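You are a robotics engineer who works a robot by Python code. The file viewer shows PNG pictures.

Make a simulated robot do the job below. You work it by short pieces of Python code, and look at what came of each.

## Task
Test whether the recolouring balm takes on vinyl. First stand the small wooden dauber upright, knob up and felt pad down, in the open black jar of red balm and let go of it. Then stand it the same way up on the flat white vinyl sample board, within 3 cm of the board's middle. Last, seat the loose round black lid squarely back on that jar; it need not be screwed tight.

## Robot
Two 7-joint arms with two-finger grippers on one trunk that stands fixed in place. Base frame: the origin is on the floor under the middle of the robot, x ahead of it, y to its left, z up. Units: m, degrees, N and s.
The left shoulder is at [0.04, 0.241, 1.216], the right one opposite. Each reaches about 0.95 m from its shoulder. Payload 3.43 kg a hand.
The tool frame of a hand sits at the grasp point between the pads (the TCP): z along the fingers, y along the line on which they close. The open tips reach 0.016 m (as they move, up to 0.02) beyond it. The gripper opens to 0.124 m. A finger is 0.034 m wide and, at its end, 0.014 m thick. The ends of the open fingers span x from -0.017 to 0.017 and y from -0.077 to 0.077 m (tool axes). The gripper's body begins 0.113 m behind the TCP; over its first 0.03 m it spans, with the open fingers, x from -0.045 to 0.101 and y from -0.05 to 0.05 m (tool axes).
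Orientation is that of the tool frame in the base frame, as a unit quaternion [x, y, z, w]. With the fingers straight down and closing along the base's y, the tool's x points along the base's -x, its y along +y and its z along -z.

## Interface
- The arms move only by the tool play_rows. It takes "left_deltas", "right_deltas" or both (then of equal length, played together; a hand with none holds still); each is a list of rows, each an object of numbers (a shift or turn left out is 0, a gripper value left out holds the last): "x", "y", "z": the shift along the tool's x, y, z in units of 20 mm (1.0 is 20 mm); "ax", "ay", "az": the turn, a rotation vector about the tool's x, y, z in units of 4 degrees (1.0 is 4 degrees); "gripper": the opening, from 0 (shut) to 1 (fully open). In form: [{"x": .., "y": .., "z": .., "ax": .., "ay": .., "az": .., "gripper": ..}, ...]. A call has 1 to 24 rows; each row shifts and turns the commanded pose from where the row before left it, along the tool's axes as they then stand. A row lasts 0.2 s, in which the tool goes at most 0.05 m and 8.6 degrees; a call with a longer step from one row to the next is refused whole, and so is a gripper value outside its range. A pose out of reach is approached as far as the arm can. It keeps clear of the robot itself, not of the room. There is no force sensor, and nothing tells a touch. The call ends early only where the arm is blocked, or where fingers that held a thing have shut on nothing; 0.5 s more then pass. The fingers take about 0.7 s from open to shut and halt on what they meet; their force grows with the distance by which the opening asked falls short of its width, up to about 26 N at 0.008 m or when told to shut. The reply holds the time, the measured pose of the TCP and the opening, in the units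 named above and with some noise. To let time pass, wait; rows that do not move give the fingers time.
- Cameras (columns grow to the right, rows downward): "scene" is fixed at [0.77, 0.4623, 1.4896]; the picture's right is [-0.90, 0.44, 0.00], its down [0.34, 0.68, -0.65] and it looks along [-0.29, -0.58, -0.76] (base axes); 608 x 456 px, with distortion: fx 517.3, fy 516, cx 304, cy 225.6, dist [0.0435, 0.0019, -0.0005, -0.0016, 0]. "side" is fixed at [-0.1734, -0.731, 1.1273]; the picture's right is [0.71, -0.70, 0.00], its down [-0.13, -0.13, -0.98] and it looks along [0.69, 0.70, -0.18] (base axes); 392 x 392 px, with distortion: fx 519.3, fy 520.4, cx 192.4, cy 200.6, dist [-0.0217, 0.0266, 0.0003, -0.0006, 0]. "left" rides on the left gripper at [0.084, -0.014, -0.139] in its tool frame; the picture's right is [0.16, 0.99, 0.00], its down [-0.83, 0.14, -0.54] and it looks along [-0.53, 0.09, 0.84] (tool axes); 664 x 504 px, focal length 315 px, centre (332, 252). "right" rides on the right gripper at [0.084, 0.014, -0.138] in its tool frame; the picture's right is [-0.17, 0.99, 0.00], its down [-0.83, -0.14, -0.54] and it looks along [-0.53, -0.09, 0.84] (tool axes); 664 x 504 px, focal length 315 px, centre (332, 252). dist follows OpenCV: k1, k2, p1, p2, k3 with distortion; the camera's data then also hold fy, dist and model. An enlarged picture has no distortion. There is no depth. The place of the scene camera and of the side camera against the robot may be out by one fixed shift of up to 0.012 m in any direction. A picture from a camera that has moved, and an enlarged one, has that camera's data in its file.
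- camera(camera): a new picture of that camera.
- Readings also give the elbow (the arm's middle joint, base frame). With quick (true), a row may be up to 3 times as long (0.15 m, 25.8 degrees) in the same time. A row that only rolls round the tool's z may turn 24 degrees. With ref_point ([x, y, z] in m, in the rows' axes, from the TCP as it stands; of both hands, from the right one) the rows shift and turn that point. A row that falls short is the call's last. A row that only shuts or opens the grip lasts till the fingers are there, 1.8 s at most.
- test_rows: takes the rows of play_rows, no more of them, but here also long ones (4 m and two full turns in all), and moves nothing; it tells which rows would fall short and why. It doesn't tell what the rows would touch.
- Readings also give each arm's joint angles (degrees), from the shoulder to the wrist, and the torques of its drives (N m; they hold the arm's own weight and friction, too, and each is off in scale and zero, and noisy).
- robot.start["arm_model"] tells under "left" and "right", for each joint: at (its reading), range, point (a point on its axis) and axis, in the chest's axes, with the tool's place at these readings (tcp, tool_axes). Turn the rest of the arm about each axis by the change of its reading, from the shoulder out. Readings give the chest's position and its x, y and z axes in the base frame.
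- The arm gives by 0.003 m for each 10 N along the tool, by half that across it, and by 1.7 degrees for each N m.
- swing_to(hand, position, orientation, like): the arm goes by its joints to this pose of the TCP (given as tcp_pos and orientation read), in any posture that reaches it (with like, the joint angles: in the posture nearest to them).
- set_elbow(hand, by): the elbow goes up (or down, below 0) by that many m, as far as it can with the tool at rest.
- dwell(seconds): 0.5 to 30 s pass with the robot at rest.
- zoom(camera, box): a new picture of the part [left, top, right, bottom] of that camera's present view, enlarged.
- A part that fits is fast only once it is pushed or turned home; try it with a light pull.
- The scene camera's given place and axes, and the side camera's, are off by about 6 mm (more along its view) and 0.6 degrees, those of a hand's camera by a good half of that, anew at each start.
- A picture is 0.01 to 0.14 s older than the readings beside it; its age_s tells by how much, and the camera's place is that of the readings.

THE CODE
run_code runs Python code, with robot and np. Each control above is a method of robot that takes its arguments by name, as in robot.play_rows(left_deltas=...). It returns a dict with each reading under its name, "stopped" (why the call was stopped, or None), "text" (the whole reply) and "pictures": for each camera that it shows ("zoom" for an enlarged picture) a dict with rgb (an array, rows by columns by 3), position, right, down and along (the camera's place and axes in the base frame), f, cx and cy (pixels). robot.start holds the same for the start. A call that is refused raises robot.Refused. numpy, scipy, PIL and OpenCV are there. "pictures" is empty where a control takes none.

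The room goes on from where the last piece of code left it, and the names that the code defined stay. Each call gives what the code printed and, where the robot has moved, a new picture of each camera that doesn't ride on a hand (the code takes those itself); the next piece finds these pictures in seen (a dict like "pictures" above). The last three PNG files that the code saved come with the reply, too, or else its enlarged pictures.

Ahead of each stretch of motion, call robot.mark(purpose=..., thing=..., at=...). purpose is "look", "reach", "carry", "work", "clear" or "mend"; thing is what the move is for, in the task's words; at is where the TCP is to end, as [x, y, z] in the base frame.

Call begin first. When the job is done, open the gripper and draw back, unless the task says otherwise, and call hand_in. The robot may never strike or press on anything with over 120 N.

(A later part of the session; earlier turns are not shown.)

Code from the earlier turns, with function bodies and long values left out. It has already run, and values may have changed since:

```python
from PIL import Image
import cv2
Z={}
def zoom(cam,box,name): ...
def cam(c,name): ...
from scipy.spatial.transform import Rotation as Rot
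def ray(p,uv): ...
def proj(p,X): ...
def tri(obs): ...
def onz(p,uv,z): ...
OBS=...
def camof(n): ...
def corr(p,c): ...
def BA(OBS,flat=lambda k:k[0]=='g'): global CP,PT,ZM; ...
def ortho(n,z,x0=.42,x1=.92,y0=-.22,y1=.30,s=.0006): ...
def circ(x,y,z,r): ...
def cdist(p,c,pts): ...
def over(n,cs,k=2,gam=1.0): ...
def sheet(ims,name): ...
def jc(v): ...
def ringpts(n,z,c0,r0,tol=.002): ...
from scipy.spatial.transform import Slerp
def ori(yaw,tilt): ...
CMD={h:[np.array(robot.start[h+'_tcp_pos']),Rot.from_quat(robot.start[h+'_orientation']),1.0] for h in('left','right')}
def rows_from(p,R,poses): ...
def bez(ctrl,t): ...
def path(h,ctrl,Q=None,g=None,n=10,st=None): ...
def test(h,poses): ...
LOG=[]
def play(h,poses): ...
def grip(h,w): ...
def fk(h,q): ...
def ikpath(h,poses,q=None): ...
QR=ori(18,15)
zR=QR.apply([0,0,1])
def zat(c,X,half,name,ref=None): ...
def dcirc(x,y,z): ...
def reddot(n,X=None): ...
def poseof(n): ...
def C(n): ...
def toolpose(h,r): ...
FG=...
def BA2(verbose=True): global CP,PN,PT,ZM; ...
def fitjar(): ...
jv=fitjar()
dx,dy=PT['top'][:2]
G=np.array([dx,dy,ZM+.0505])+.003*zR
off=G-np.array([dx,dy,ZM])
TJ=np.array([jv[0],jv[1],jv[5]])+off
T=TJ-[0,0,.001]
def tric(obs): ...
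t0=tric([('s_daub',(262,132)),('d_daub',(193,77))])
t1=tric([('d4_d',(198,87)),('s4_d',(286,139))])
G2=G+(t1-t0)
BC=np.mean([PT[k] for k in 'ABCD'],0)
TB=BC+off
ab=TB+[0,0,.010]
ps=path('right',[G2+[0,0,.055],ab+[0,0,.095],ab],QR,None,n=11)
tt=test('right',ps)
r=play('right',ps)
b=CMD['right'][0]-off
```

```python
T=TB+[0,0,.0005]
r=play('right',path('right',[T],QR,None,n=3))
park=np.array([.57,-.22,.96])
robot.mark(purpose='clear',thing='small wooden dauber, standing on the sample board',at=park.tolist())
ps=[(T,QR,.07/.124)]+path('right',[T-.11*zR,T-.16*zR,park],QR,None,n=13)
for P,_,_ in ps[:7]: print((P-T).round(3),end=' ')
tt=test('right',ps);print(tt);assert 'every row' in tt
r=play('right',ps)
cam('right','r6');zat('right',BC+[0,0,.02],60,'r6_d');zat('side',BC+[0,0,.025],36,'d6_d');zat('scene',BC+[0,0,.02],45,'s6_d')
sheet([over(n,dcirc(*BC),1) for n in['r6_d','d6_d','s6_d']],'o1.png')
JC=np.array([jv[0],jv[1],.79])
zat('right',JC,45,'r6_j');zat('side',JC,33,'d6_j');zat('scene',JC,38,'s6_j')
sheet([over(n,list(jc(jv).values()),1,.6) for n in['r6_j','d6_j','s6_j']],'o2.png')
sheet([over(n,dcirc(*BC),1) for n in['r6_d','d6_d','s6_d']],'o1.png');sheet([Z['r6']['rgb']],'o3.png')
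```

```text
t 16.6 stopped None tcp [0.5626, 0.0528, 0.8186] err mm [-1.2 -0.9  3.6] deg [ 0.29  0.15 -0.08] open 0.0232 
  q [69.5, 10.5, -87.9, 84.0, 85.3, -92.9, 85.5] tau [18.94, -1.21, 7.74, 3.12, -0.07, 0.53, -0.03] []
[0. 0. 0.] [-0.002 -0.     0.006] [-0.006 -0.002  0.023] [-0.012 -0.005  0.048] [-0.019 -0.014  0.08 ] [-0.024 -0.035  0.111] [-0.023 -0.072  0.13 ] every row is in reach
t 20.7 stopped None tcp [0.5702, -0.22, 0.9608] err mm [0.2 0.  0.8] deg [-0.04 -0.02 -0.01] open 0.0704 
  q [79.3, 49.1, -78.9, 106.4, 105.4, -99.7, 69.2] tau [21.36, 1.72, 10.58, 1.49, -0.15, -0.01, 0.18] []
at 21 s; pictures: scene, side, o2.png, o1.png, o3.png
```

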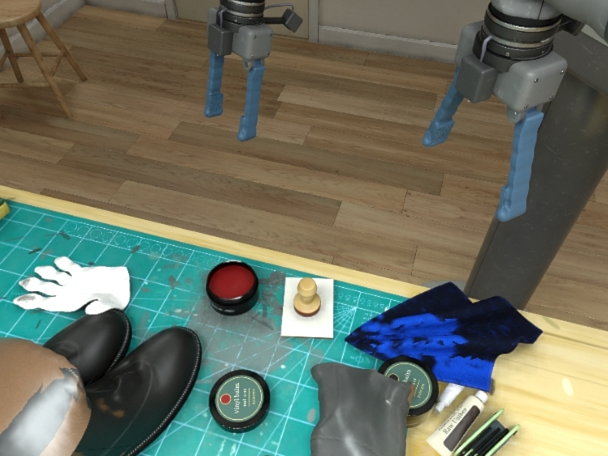

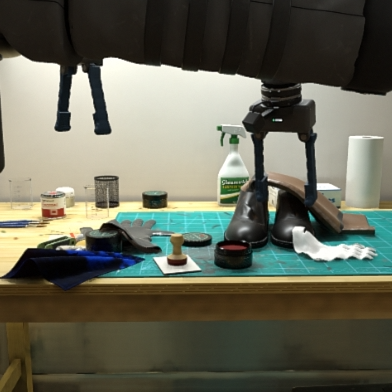

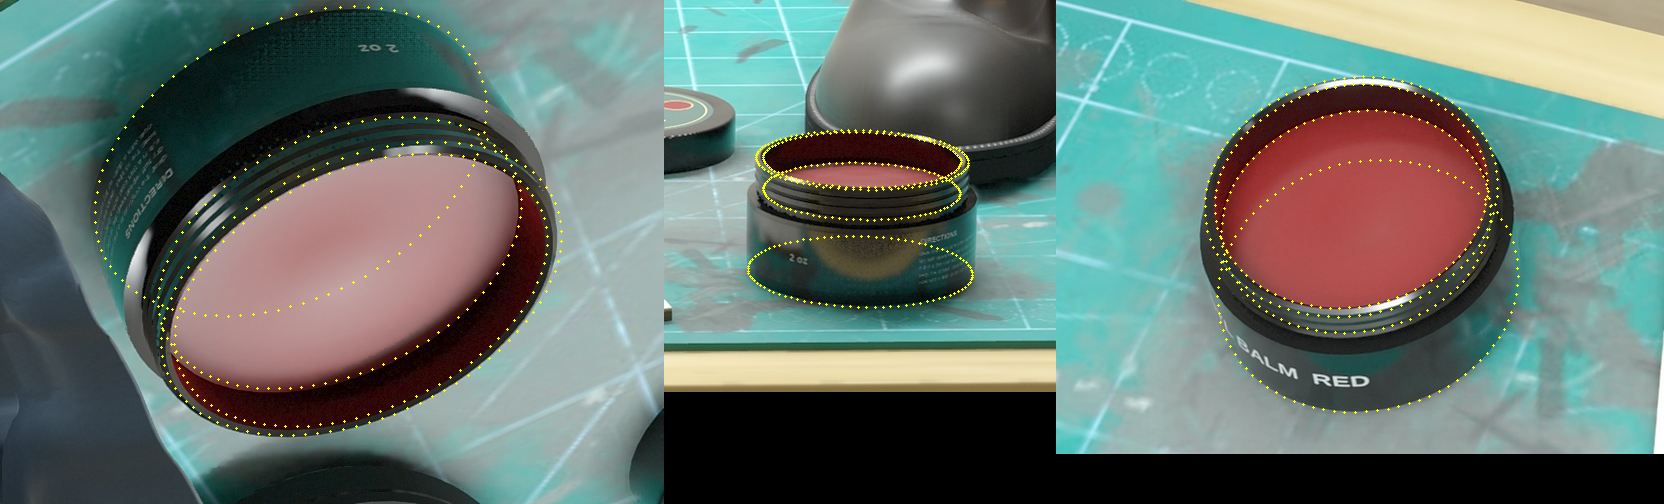

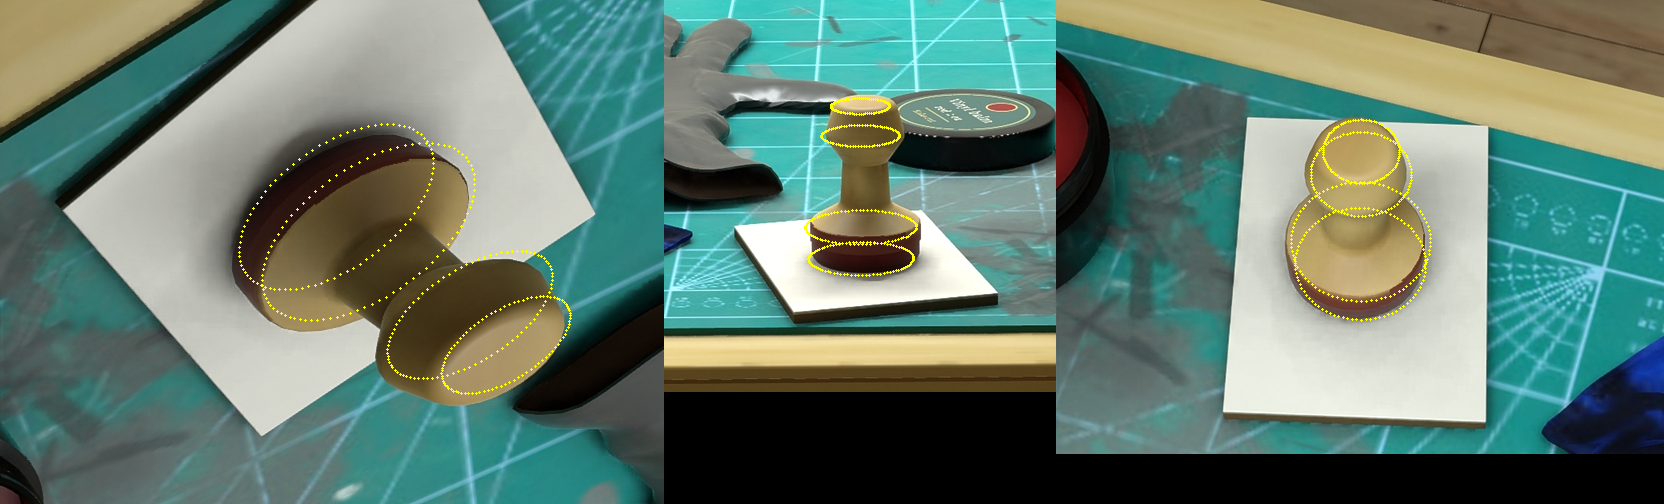

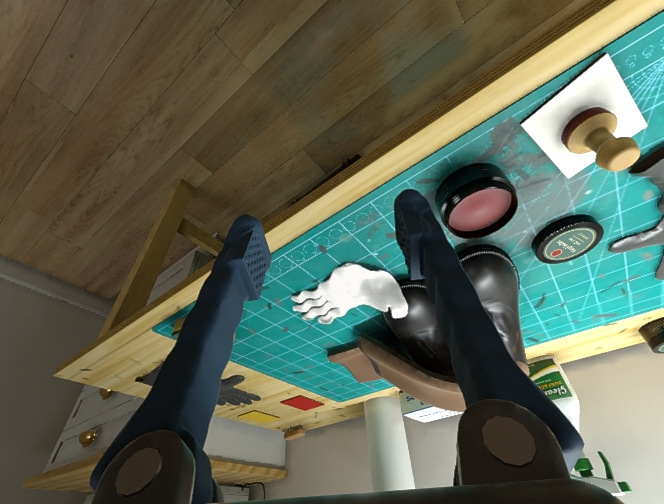

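```python
ZL=PT['dot'][2]
for n in ['s2','l_lid','r_lid']: print(n,ringpts(n,ZL,[.718,.150],.030))
lc=ringpts('l_lid',ZL,[.718,.150],.030)[0]
for yaw,tl in[(-5,6),(-5,8),(-5,10),(0,8),(0,10)]:
    Q=ori(yaw,tl);z=Q.apply([0,0,1]);g=np.array([lc[0],lc[1],ZL-.002])-.009*z;pre=g-.045*z
    ps=path('left',[pre-.10*z,pre],Q,.105/.124,n=15)+[(g,Q,None),(g+[0,0,.06],Q,None),(g+[jv[0]-lc[0],jv[1]-lc[1],.06],Q,None),(g+[jv[0]-lc[0],jv[1]-lc[1],.027],Q,None)]
    print(yaw,tl,test('left',ps),ikpath('left',ps[:16]).round(0),ikpath('left',ps).round(0))
# finger shape in the tool frame
p,R=FG[0]['pose']
for o in([('r1_fm',(305,101)),('s1_f',(524/2,322/2))],[('r1_fp',(328,97)),('d1_f',(75,207.5))]): print('pad low corner',R.inv().apply(tric(o)-p))
```

```text
s2 (array([0.7182, 0.1501, 0.0301]), np.int64(1171))
l_lid (array([0.7183, 0.1501, 0.0301]), np.int64(2538))
r_lid (array([0.7183, 0.15  , 0.03  ]), np.int64(2763))
-5 6 left hand would fall short: row 15, 16, 17 (row 15: joint 7 at its end (1 is at the shoulder); short by 0.003 m and 0.0 degrees; another posture of the arm reaches the last pose) [  75.   10.  -93.   36. -121.   82. -180.] [  77.   -2.  -95.   45. -126.   87. -161.]
-5 8 every row is in reach [  75.   12.  -93.   42. -122.   80. -176.] [  77.    0.  -95.   49. -128.   86. -158.]
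-5 10 every row is in reach [  74.   14.  -92.   46. -124.   78. -172.] [  77.    2.  -95.   53. -130.   85. -154.]
0 8 every row is in reach [  75.   12.  -92.   42. -123.   81. -171.] [  77.   -0.  -95.   49. -129.   87. -153.]
0 10 every row is in reach [  74.   14.  -92.   46. -125.   79. -167.] [  76.    1.  -95.   52. -131.   85. -150.]
[ 0.6989 -0.1948  0.8503] [0.4, 0.4]
pad low corner [ 0.0126 -0.0374  0.0062]
[ 0.6756 -0.1241  0.8517] [0.2, 0.2]
pad low corner [0.0128 0.0371 0.0047]
at 21 s; pictures: scene, side
```

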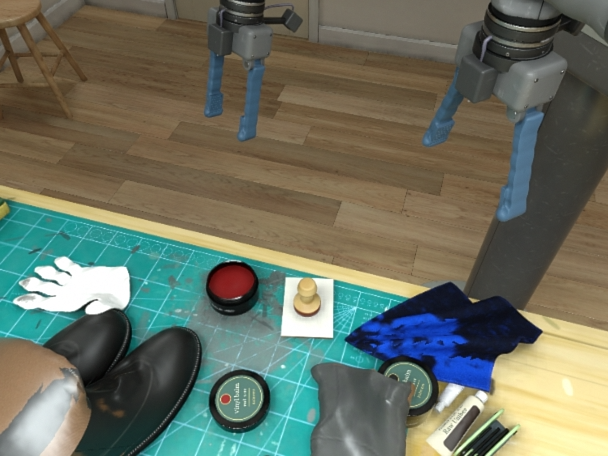

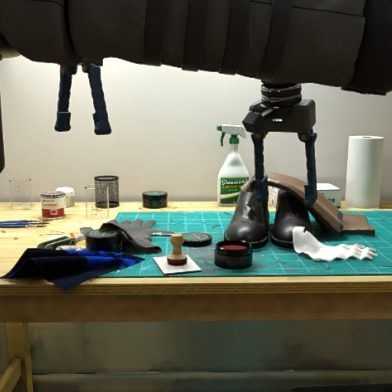

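```python
QL=ori(0,10);zL=QL.apply([0,0,1])
GL=np.array([lc[0],lc[1],ZL-.002])-.009*zL;pre=GL-.03*zL
ps=path('left',[pre-.13*zL,pre],QL,.104/.124,n=15)
tt=test('left',ps);print(tt);assert 'every row' in tt
robot.mark(purpose='reach',thing='loose round black lid',at=GL.tolist())
r=play('left',ps)
LC=np.array([lc[0],lc[1],ZL]);p,R,_=CMD['left']
cam('left','l1');zat('left',LC,95,'l1_l');zat('left',p+R.apply([0,-.054,0]),42,'l1_fm');zat('left',p+R.apply([0,.054,0]),42,'l1_fp')
zat('scene',p-[0,0,.01],48,'s7_f');zat('side',p-[0,0,.01],33,'d7_f');zat('right',p-[0,0,.01],45,'r6_f')
def gam(n,g=.6): return (255*(Z[n]['rgb']/255.)**g).astype(np.uint8)
def lcirc(x,y,z): return [(x,y,z,.0301),(x,y,z-.0004,.0422),(x,y,z-.0164,.0422)]
Image.fromarray(np.vstack([np.hstack([gam('l1_fm'),gam('l1_fp')]),np.hstack([over('l1_l',lcirc(*LC),1),gam('r6_f')])])).save('o1.png')
sheet([over('s7_f',[],2)],'o2.png');sheet([over('d7_f',[],2,.6)],'o3.png')
```

```text
every row is in reach
t 24.0 stopped None tcp [0.7107, 0.1526, 0.8154] err mm [-0.8  2.5  0.5] deg [-0.11  0.48 -0.01] open 0.104 
  q [77.6, 16.8, -94.2, 51.8, -124.0, 81.6, -165.6] tau [30.33, 0.52, 9.72, 0.48, -0.14, -0.24, -0.09] []
at 24 s; pictures: scene, side, o1.png, o2.png, o3.png
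```

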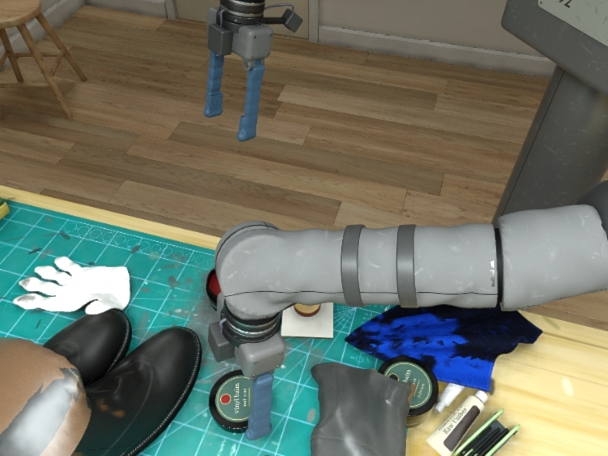

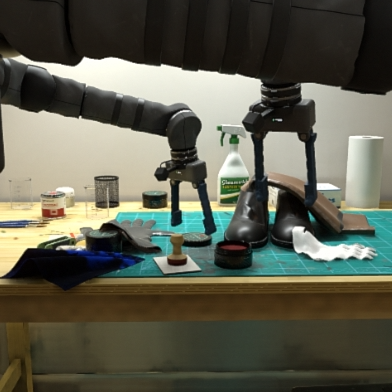

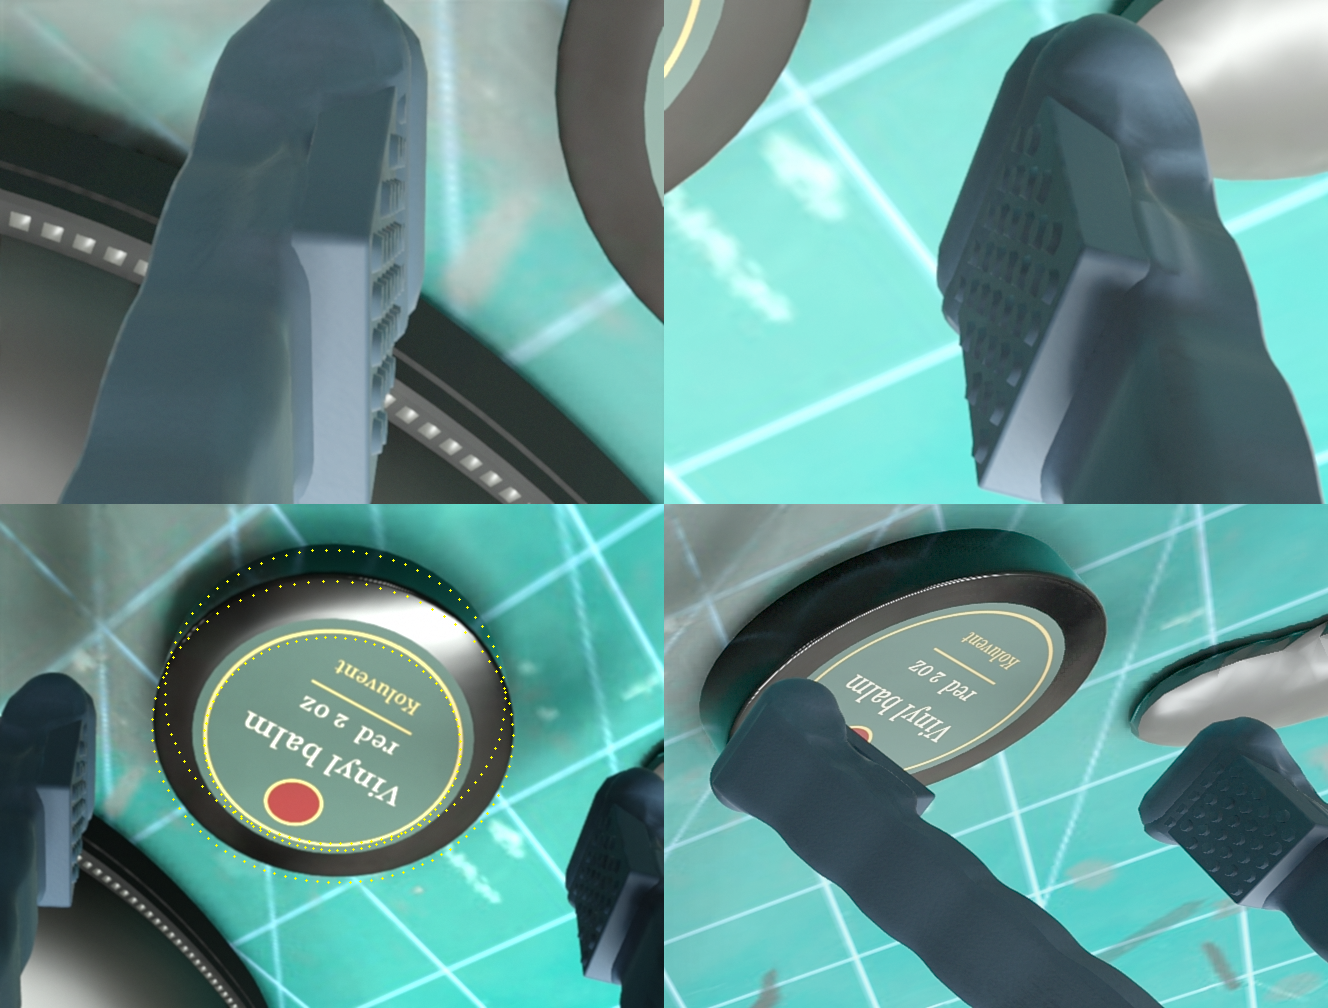

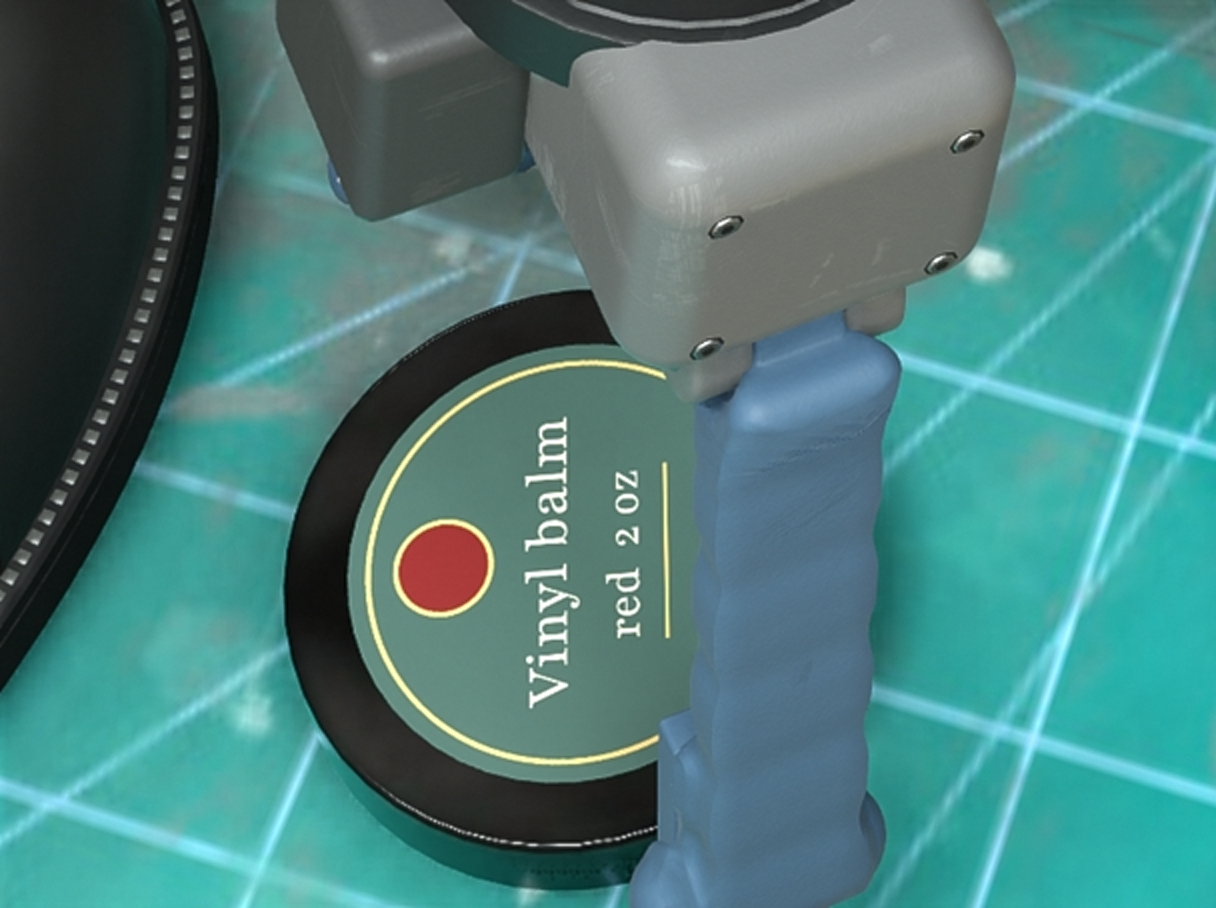

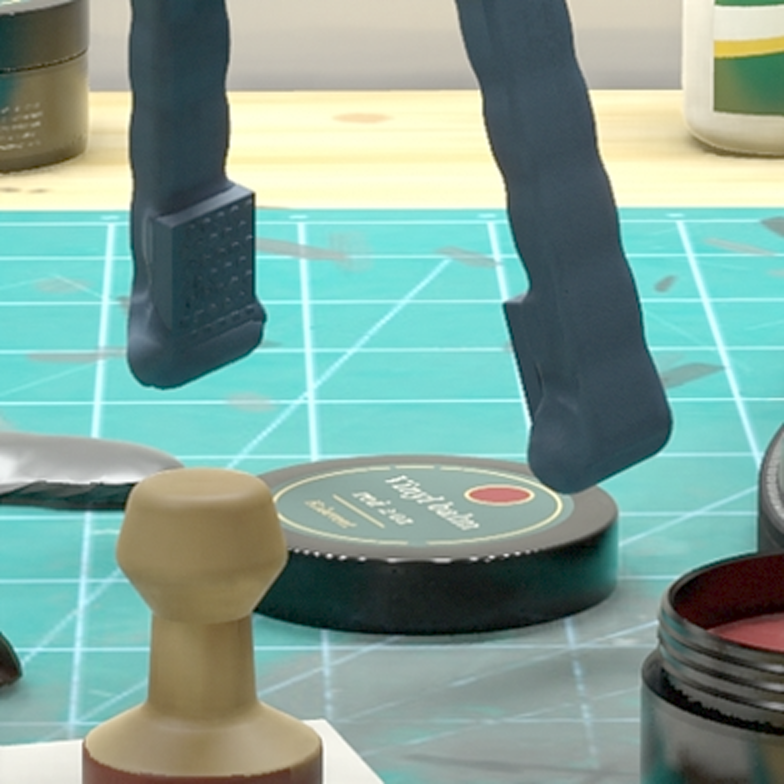

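```python
r=LOG[-1];pf,Rf,_=fk('left',r['left_joint angles']);print('fk',pf,np.degrees((Rf*QL.inv()).as_rotvec()))
pm=np.array(r['left_tcp_pos']);Rm=Rot.from_quat(r['left_orientation'])
FG.append(dict(pose=(pm,Rm),obs=[(1,-1,'l1_fm',(365,243)),(1,1,'l1_fp',(418,250)),(-1,1,'l1_fp',(316,485)),(1,1,'d7_f',(85.5,114)),(-1,1,'d7_f',(127,96)),(1,-1,'d7_f',(251.5,152)),(1,1,'r6_f',(647,337)),(-1,1,'r6_f',(572,401)),(1,-1,'r6_f',(271,291)),(-1,1,'s7_f',(330.5,361))]))
OBS['dot'].append(('l1_l',reddot('l1_l')));OBS['e1']+=[('l1_l',(410,225)),('r6_f',(331,179))];OBS['e2']+=[('l1_l',(311,180)),('r6_f',(270,146))];OBS['g5'].append(('l1_l',(100,123)))
OBS['A'].append(('r6_d',(61,206)));OBS['D'].append(('r6_d',(261,435)));OBS['C'].append(('r6_d',(595,214)))
BA2();jv=fitjar();ZL=PT['dot'][2]
for n in ['s2','l_lid','r_lid','l1_l']: print(n,ringpts(n,ZL,[.718,.150],.030))
# capsule model of the finger ends over the pictures
def tips(n,p,R,w,zc,k=2,hx=.011,rad=.007):
    im=over(n,[],k,.6);c=C(n)
    for sx in(-1,1):
        for sy in(-1,1):
            X=p+R.apply([sx*hx,sy*w,zc]);u=proj(c,X)*k;cv2.circle(im,(int(u[0]),int(u[1])),int(k*c['f']*rad/((X-c['position'])@c['along'])),(255,0,0),1)
    return im
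sheet([tips('d7_f',pm,Rm,.066,.010),tips('d1_f',*FG[0]['pose'],.0445,.012)],'o1.png');sheet([Z['l1']['rgb']],'o2.png')
```

```text
fk [0.7112 0.1525 0.815 ] [-0.0151  0.4369 -0.0199]
cost 53.11943115811268 zm 0.7609475325699837 [0.0017 0.0006 0.0005 0.0017]
[[-1.18 -0.04 14.37  0.6  -0.12 -0.12]
 [ 2.8   6.44  1.71 -0.79  0.26 -0.05]
 [ 0.03  1.2  -1.35 -0.02  0.28 -0.18]
 [ 2.72  0.79  1.67  0.2  -0.15 -0.19]]
F [[ 0.0123  0.0363 -0.0198 -0.0001 -0.0003 -0.0001]
 [ 0.012   0.0485 -0.0189  0.0002  0.0002  0.    ]]
l0 [-0.1  -0.11  0.01] [-0.01  0.01 -0.17]
l1 [ 0.1   0.17 -0.05] [0.   0.03 0.14]
r0 [-0.41  0.16 -0.15] [-0.09 -0.05  0.11]
r1 [-0.11 -0.35 -0.17] [ 0.13 -0.01 -0.02]
r6 [0.67 0.23 0.37] [-0.01  0.04 -0.12]
A [ 0.5708 -0.0147  0.7656] [('s1', [0.2, -0.0]), ('r_board', [-1.7, -0.5]), ('d_board', [-0.4, 0.5]), ('r6_d', [1.1, 1.2])]
B [0.5009 0.024  0.7656] [('s1', [0.0, 0.6]), ('r_board', [-0.1, -0.2]), ('l_board', [-0.1, -0.1]), ('d_board', [0.1, -0.2])]
C [0.5538 0.12   0.7657] [('s1', [-0.9, -0.2]), ('r_board', [0.5, -0.6]), ('l_board', [0.5, -0.3]), ('d_board', [0.8, 0.5]), ('r6_d', [-0.2, 0.2])]
D [0.6238 0.0819 0.7656] [('s1', [-0.5, 0.0]), ('r_board', [-0.7, -0.0]), ('l_board', [0.0, -0.3]), ('d_board', [-0.6, -0.7]), ('r6_d', [0.4, 0.3])]
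top [ 0.7103 -0.1504  0.8244] [('s_daub', [0.2, -0.0]), ('r_daub', [2.0, -1.4]), ('l_daub', [-1.0, -0.1]), ('d_daub', [-0.1, 2.7]), ('r1_d', [-0.8, 1.8])]
dot [0.7353 0.1431 0.777 ] [('s2', [-0.1, 0.0]), ('l_lid', [0.0, 0.2]), ('d_board', [-0.5, 0.5]), ('r_lid', [0.1, 0.4]), ('r1_l', [0.1, -0.2]), ('l1_l', [-0.4, 0.1])]
g1 [ 0.6905 -0.1425  0.7609] [('s_daub', [0.4, -0.5]), ('r_daub', [0.8, 0.3]), ('l_daub', [0.2, 0.3]), ('r1_d', [-0.7, -0.2])]
g2 [ 0.7112 -0.1195  0.7609] [('s_daub', [-0.4, -0.4]), ('r_daub', [-0.1, -0.4]), ('r1_d', [0.3, 0.2])]
g4 [0.5976 0.1251 0.7609] [('r_board', [0.5, 1.0]), ('l_board', [-0.2, -1.1])]
e1 [0.7093 0.167  0.777 ] [('s2', [1.4, -0.2]), ('l_lid', [-0.1, -0.5]), ('r_lid', [-0.3, -0.9]), ('l1_l', [0.1, 2.2]), ('r6_f', [-0.5, 0.0])]
e2 [0.7004 0.1425 0.7773] [('s2', [-0.8, 0.4]), ('l_lid', [-0.0, 0.7]), ('r_lid', [0.7, 1.2]), ('l1_l', [0.1, -2.7]), ('r6_f', [-0.3, 0.2])]
g5 [0.7048 0.0925 0.761 ] [('l_lid', [-0.6, 0.1]), ('r_lid', [-0.1, 0.0]), ('l1_l', [0.7, -0.3])]
g3 [ 0.7633 -0.2097  0.7611] [('s_daub', [0.2, 0.5]), ('r_daub', [-0.8, -0.1]), ('l_daub', [0.3, 0.2])]
g6 [ 0.727  -0.1759  0.761 ] [('r1_d', [0.0, -0.2]), ('r_daub', [0.0, 0.2])]
jar [ 0.6604 -0.0244  0.8035  0.0388  0.0361  0.7916  0.0361  0.0414] 2.427196560948605
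s2 (array([0.7174, 0.15  , 0.0301]), np.int64(1171))
l_lid (array([0.7175, 0.15  , 0.0301]), np.int64(2538))
r_lid (array([0.7174, 0.15  , 0.03  ]), np.int64(2763))
l1_l (array([0.7176, 0.1502, 0.0301]), np.int64(3055))
at 24 s; pictures: o1.png, o2.png
```

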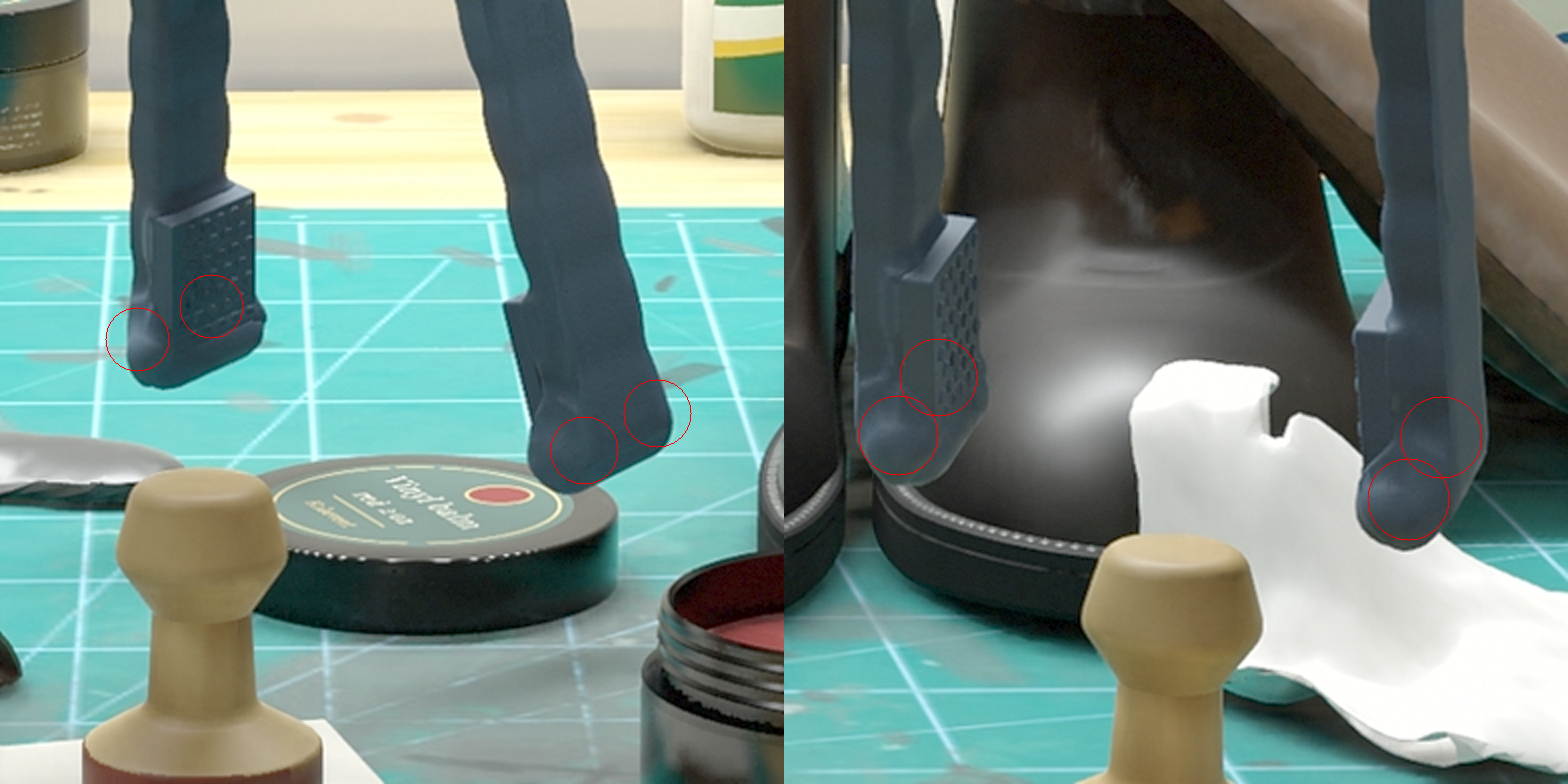

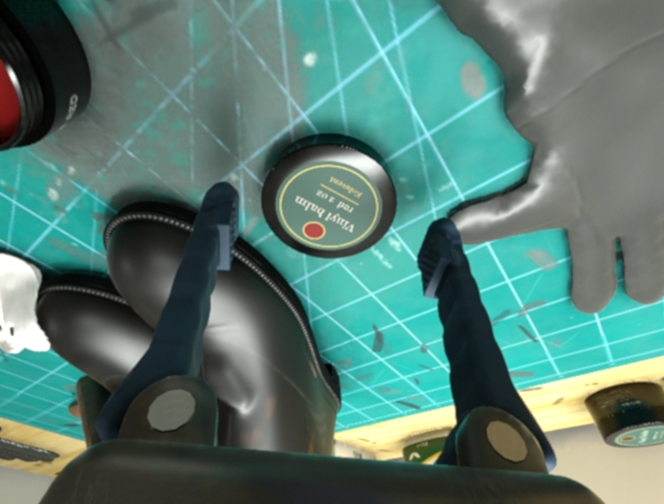

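```python
th=[onz(C('r6_f'),u,ZM+.004) for u in[(471,216),(480,236),(482,185)]];bt=[onz(C('l1_fm'),u,ZM) for u in[(440,300),(510,365),(180,155)]]
print(np.array(th),np.array(bt))
assert min(t[1] for t in th)>.150+.066+.002
CMD['left']=[(pm+pf)/2,Slerp([0,1],Rot.concatenate([Rm,Rf]))(.5),CMD['left'][2]]
LC=np.array([.7175,.1501,ZL])
GL=np.array([LC[0],LC[1],ZL-.002])-.0097*zL;print(GL)
robot.mark(purpose='reach',thing='loose round black lid',at=GL.tolist())
r=play('left',path('left',[GL],QL,.097/.124,n=5)+[(GL,QL,.074/.124)])
cam('left','l2');zat('left',LC,105,'l2_l');zat('scene',LC,38,'s8_l');zat('side',LC,33,'d8_l');zat('right',LC,45,'r6_l8')
sheet([over('l2_l',lcirc(*LC),1),over('r6_l8',lcirc(*LC),1,.6),over('s8_l',lcirc(*LC),1,.7)],'o1.png');sheet([over('d8_l',lcirc(*LC),2,.6)],'o2.png')
```

```text
[[0.7278 0.233  0.7649]
 [0.7347 0.2421 0.7649]
 [0.7167 0.2262 0.7649]] [[0.7624 0.0916 0.7609]
 [0.7715 0.1002 0.7609]
 [0.746  0.062  0.7609]]
[0.7158 0.1501 0.7845]
t 26.0 stopped None tcp [0.7162, 0.1475, 0.7852] err mm [ 0.4 -2.6  0.7] deg [-0.01 -0.67  0.11] open 0.0848 
  q [74.8, 14.5, -94.0, 47.4, -124.1, 77.5, -165.4] tau [30.57, -0.49, 8.49, 0.13, -0.04, -0.23, -0.13] []
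at 26 s; pictures: scene, side, r6_l8.png, o1.png, o2.png
```

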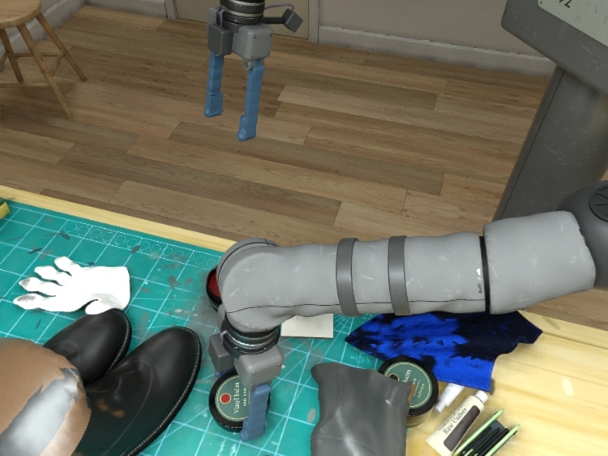

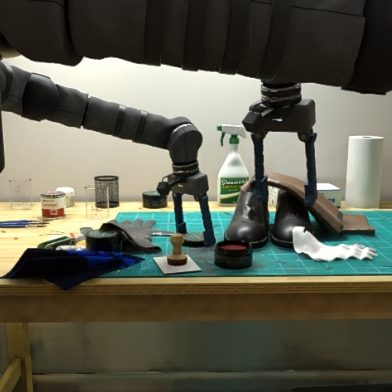

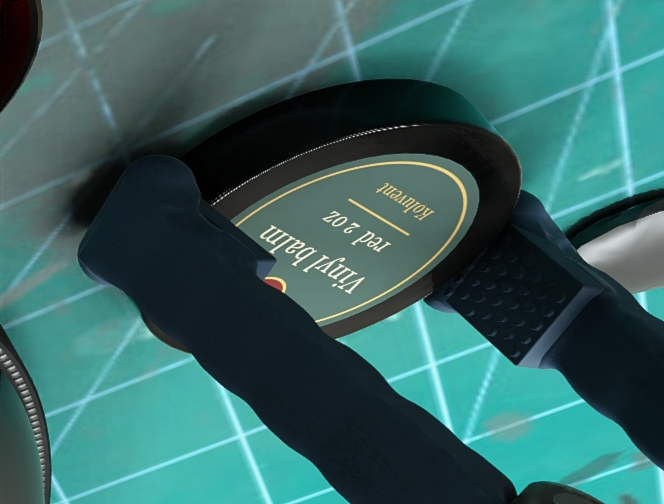

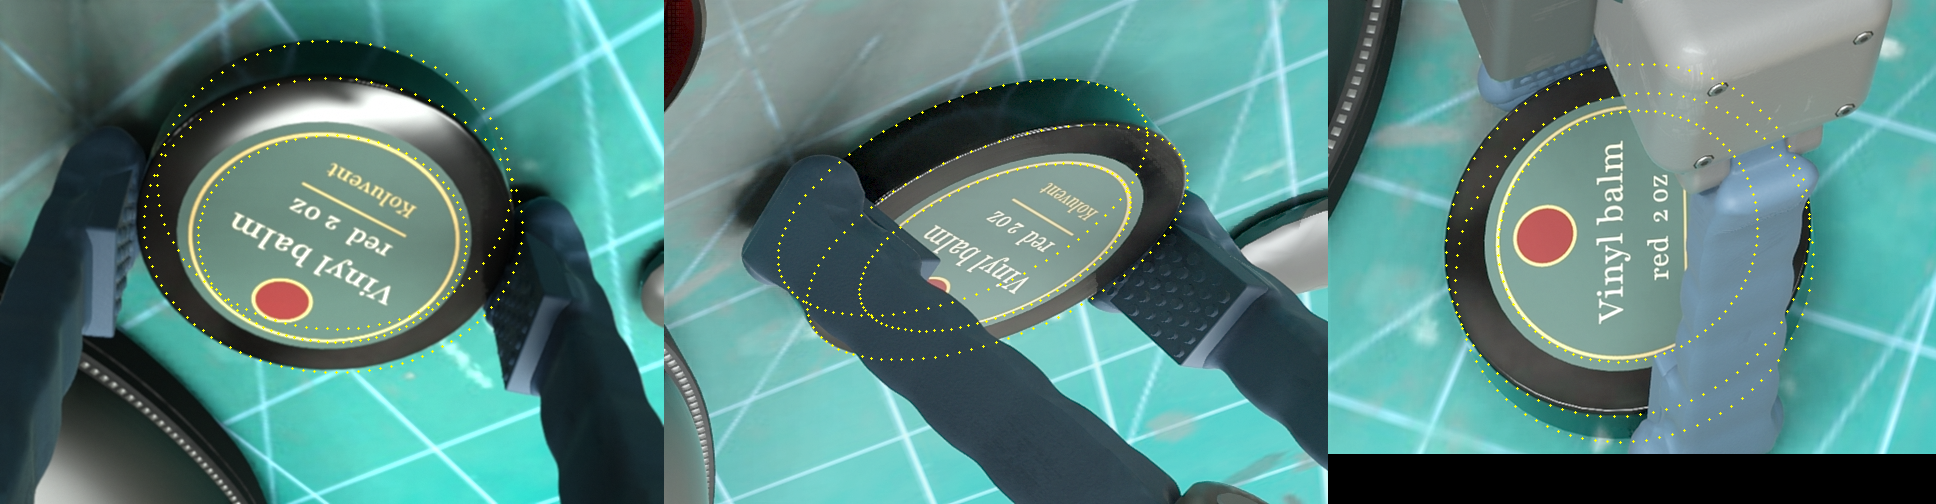

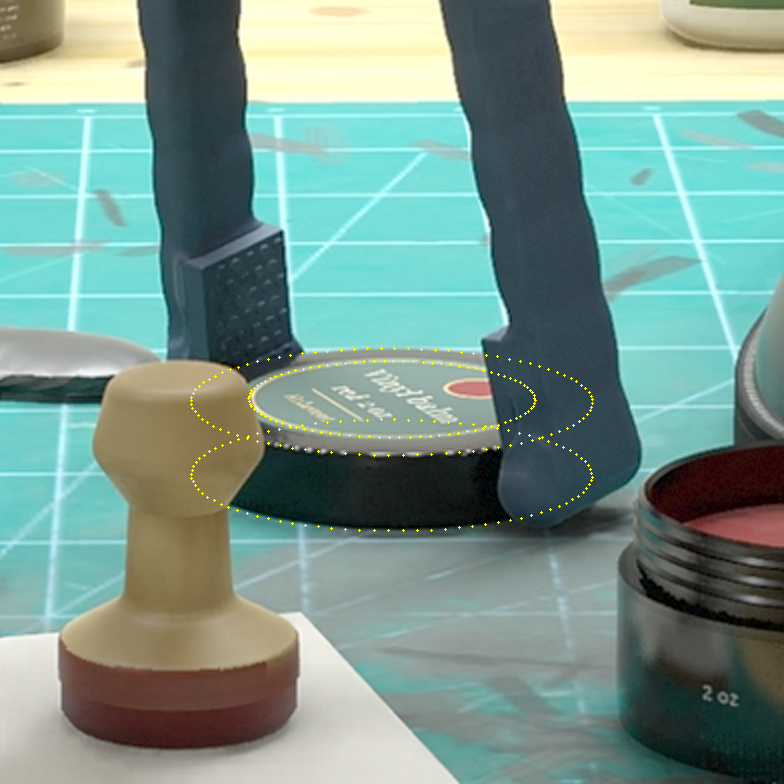

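```python
offL=GL-LC
TL=np.array([jv[0],jv[1],jv[2]+.0025])+offL
hov=np.array([jv[0],jv[1]+.0005,jv[2]+.0162+.006])+offL
ps=path('left',[GL+[-.004,0,.10],hov+[0,0,.05],hov],QL,None,n=14)
for P,_,_ in ps: b=P-offL;print(round(np.linalg.norm(b[:2]-jv[:2]),3),round(b[2]-.0162-jv[2],3),end=' | ')
tt=test('left',ps);print(tt);assert 'every row' in tt
robot.mark(purpose='carry',thing='loose round black lid, onto the jar',at=TL.tolist())
r=play('left',ps)
L=CMD['left'][0]-offL
def lookL(i,L):
    cam('left',f'l{i}');zat('left',L-[0,0,.015],115,f'l{i}_l');zat('scene',L-[0,0,.02],38,f's_L{i}');zat('side',L-[0,0,.02],33,f'd_L{i}');zat('right',L-[0,0,.02],55,f'r6_L{i}')
def showL(i,L):
    cs=lcirc(*L)+[jc(jv)['bot']]
    sheet([over(f'l{i}_l',cs,1),over(f'r6_L{i}',cs,1,.6),over(f's_L{i}',cs,1,.7)],'o1.png');sheet([over(f'd_L{i}',cs,2,.6),over(f'd_L{i}',[],2,.6)],'o2.png')
lookL(3,L);showL(3,L)
```

```text
0.183 -0.039 | 0.182 -0.03 | 0.178 -0.015 | 0.168 0.001 | 0.152 0.016 | 0.13 0.028 | 0.106 0.035 | 0.08 0.039 | 0.056 0.039 | 0.034 0.035 | 0.016 0.028 | 0.005 0.018 | 0.001 0.009 | 0.001 0.006 | every row is in reach
t 29.2 stopped None tcp [0.658, -0.0262, 0.8326] err mm [-0.7 -2.3 -0.7] deg [-0.02 -0.67  0.23] open 0.0848 
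  q [78.6, 1.8, -95.1, 55.2, -130.7, 86.9, -148.4] tau [28.91, -0.64, 9.85, 0.03, -0.09, -0.31, -0.14] []
at 29 s; pictures: scene, side, r6_L3.png, o1.png, o2.png
```

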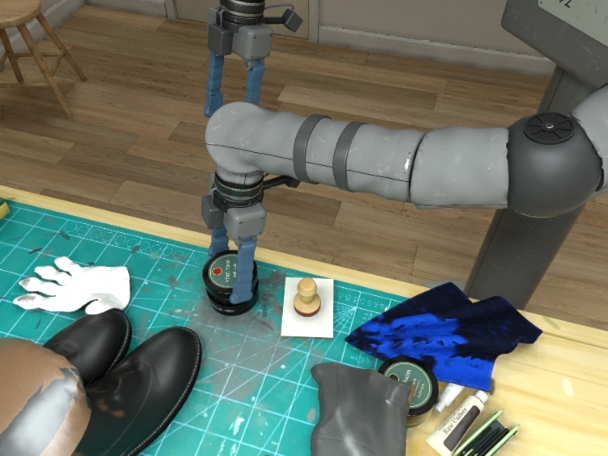

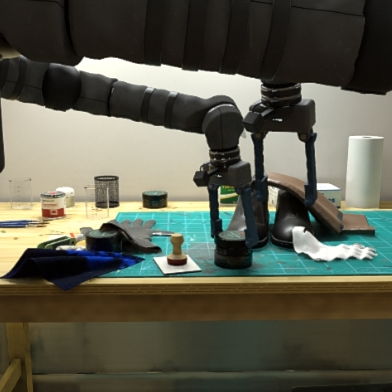

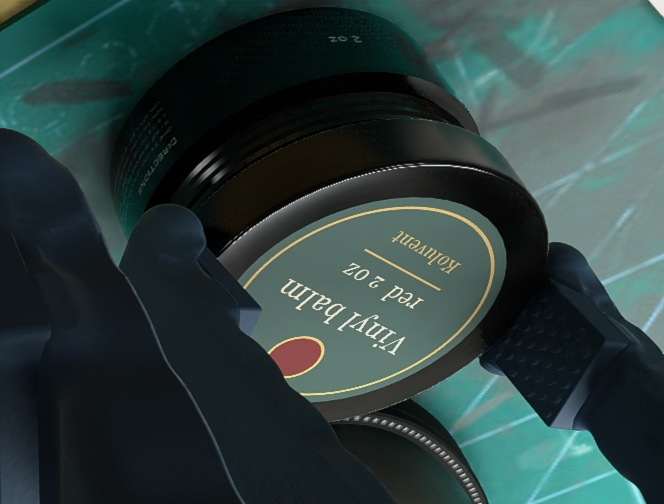

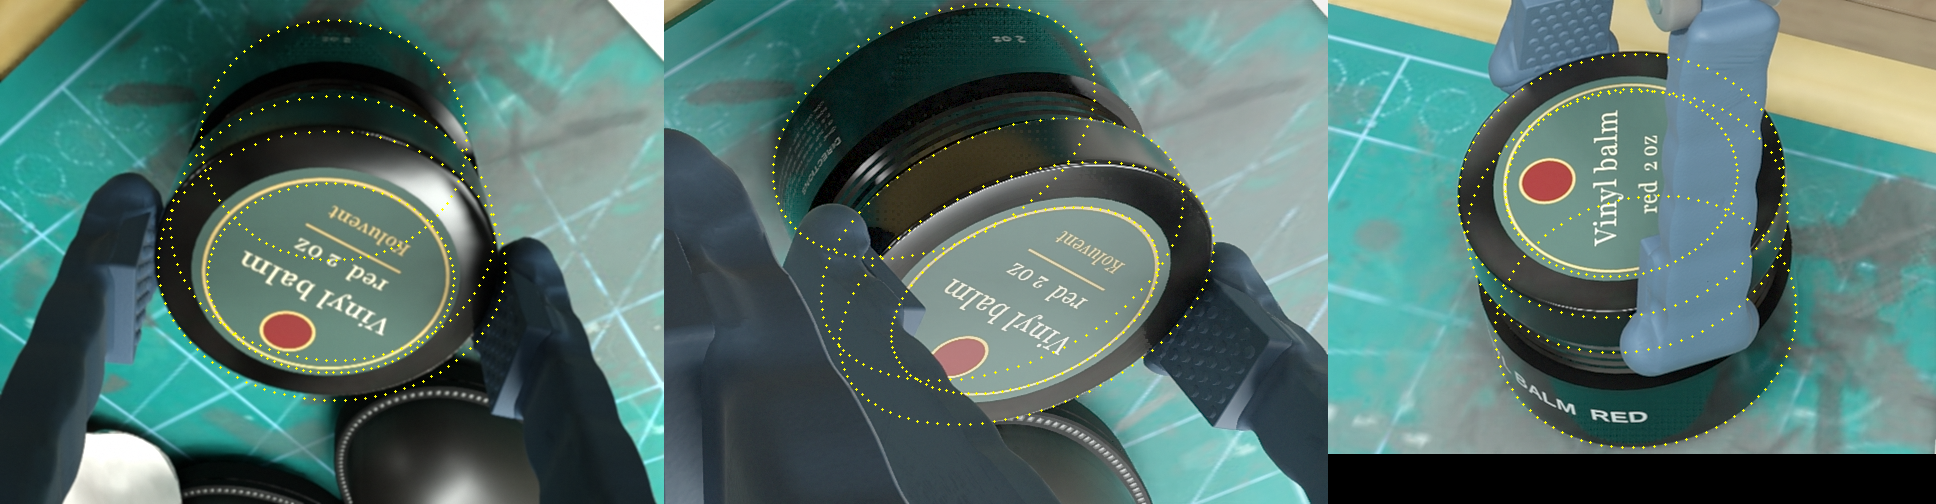

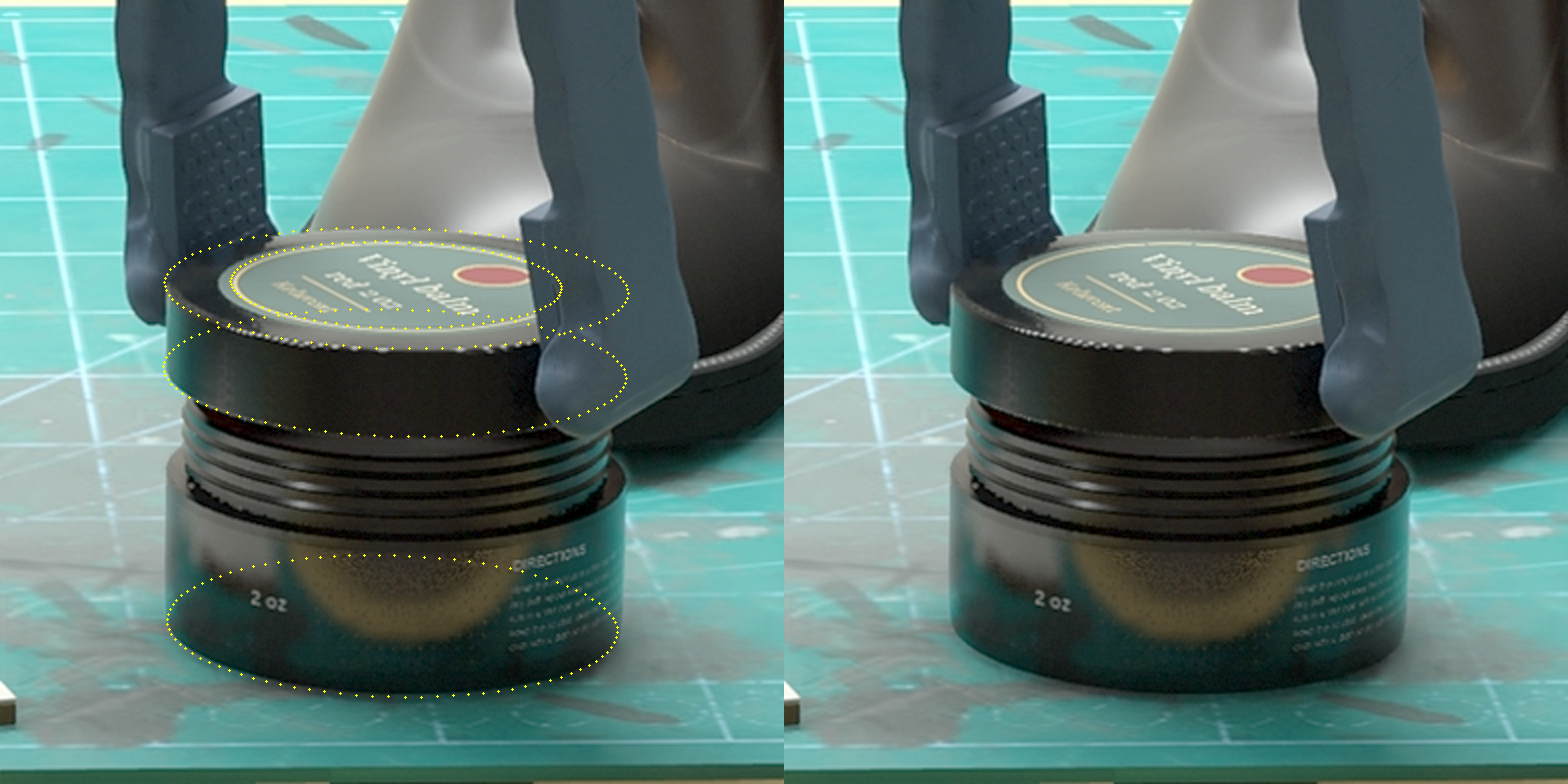

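```python
for n in ['s_L3','r6_L3']: print(n,ringpts(n,L[2],L[:2],.030,tol=.001),L)
P1=hov+[0,-.0002,-.013]
r=play('left',path('left',[P1],QL,None,n=4))
if r['left_tcp_pos'][2]-P1[2]<.0015 and r['left_joint torques'][0]>27:
    P2=hov+[0,-.0002,-.020]
    r=play('left',path('left',[P2],QL,None,n=3))
L=CMD['left'][0]-offL
lookL(4,L);showL(4,L)
```

```text
s_L3 (array([ 0.66  , -0.0255,  0.03  ]), np.int64(944)) [ 0.6604 -0.0239  0.8257]
r6_L3 (array([ 0.6606, -0.0241,  0.0301]), np.int64(1039)) [ 0.6604 -0.0239  0.8257]
t 30.3 stopped None tcp [0.6591, -0.0261, 0.8205] err mm [ 0.4 -2.   0.2] deg [-0.02 -0.67  0.23] open 0.0848 
  q [77.4, 1.2, -95.3, 53.8, -130.8, 85.6, -148.6] tau [29.08, -1.48, 9.26, 0.03, -0.13, -0.28, -0.07] []
t 31.1 stopped None tcp [0.6597, -0.0254, 0.8185] err mm [ 1.  -1.3  5.2] deg [-0.02 -0.67  0.23] open 0.0848 
  q [77.2, 1.1, -95.4, 53.4, -130.7, 85.3, -148.5] tau [23.06, -1.89, 6.28, -0.34, 0.04, -0.53, -0.13] []
at 31 s; pictures: scene, side, r6_L4.png, o1.png, o2.png
```

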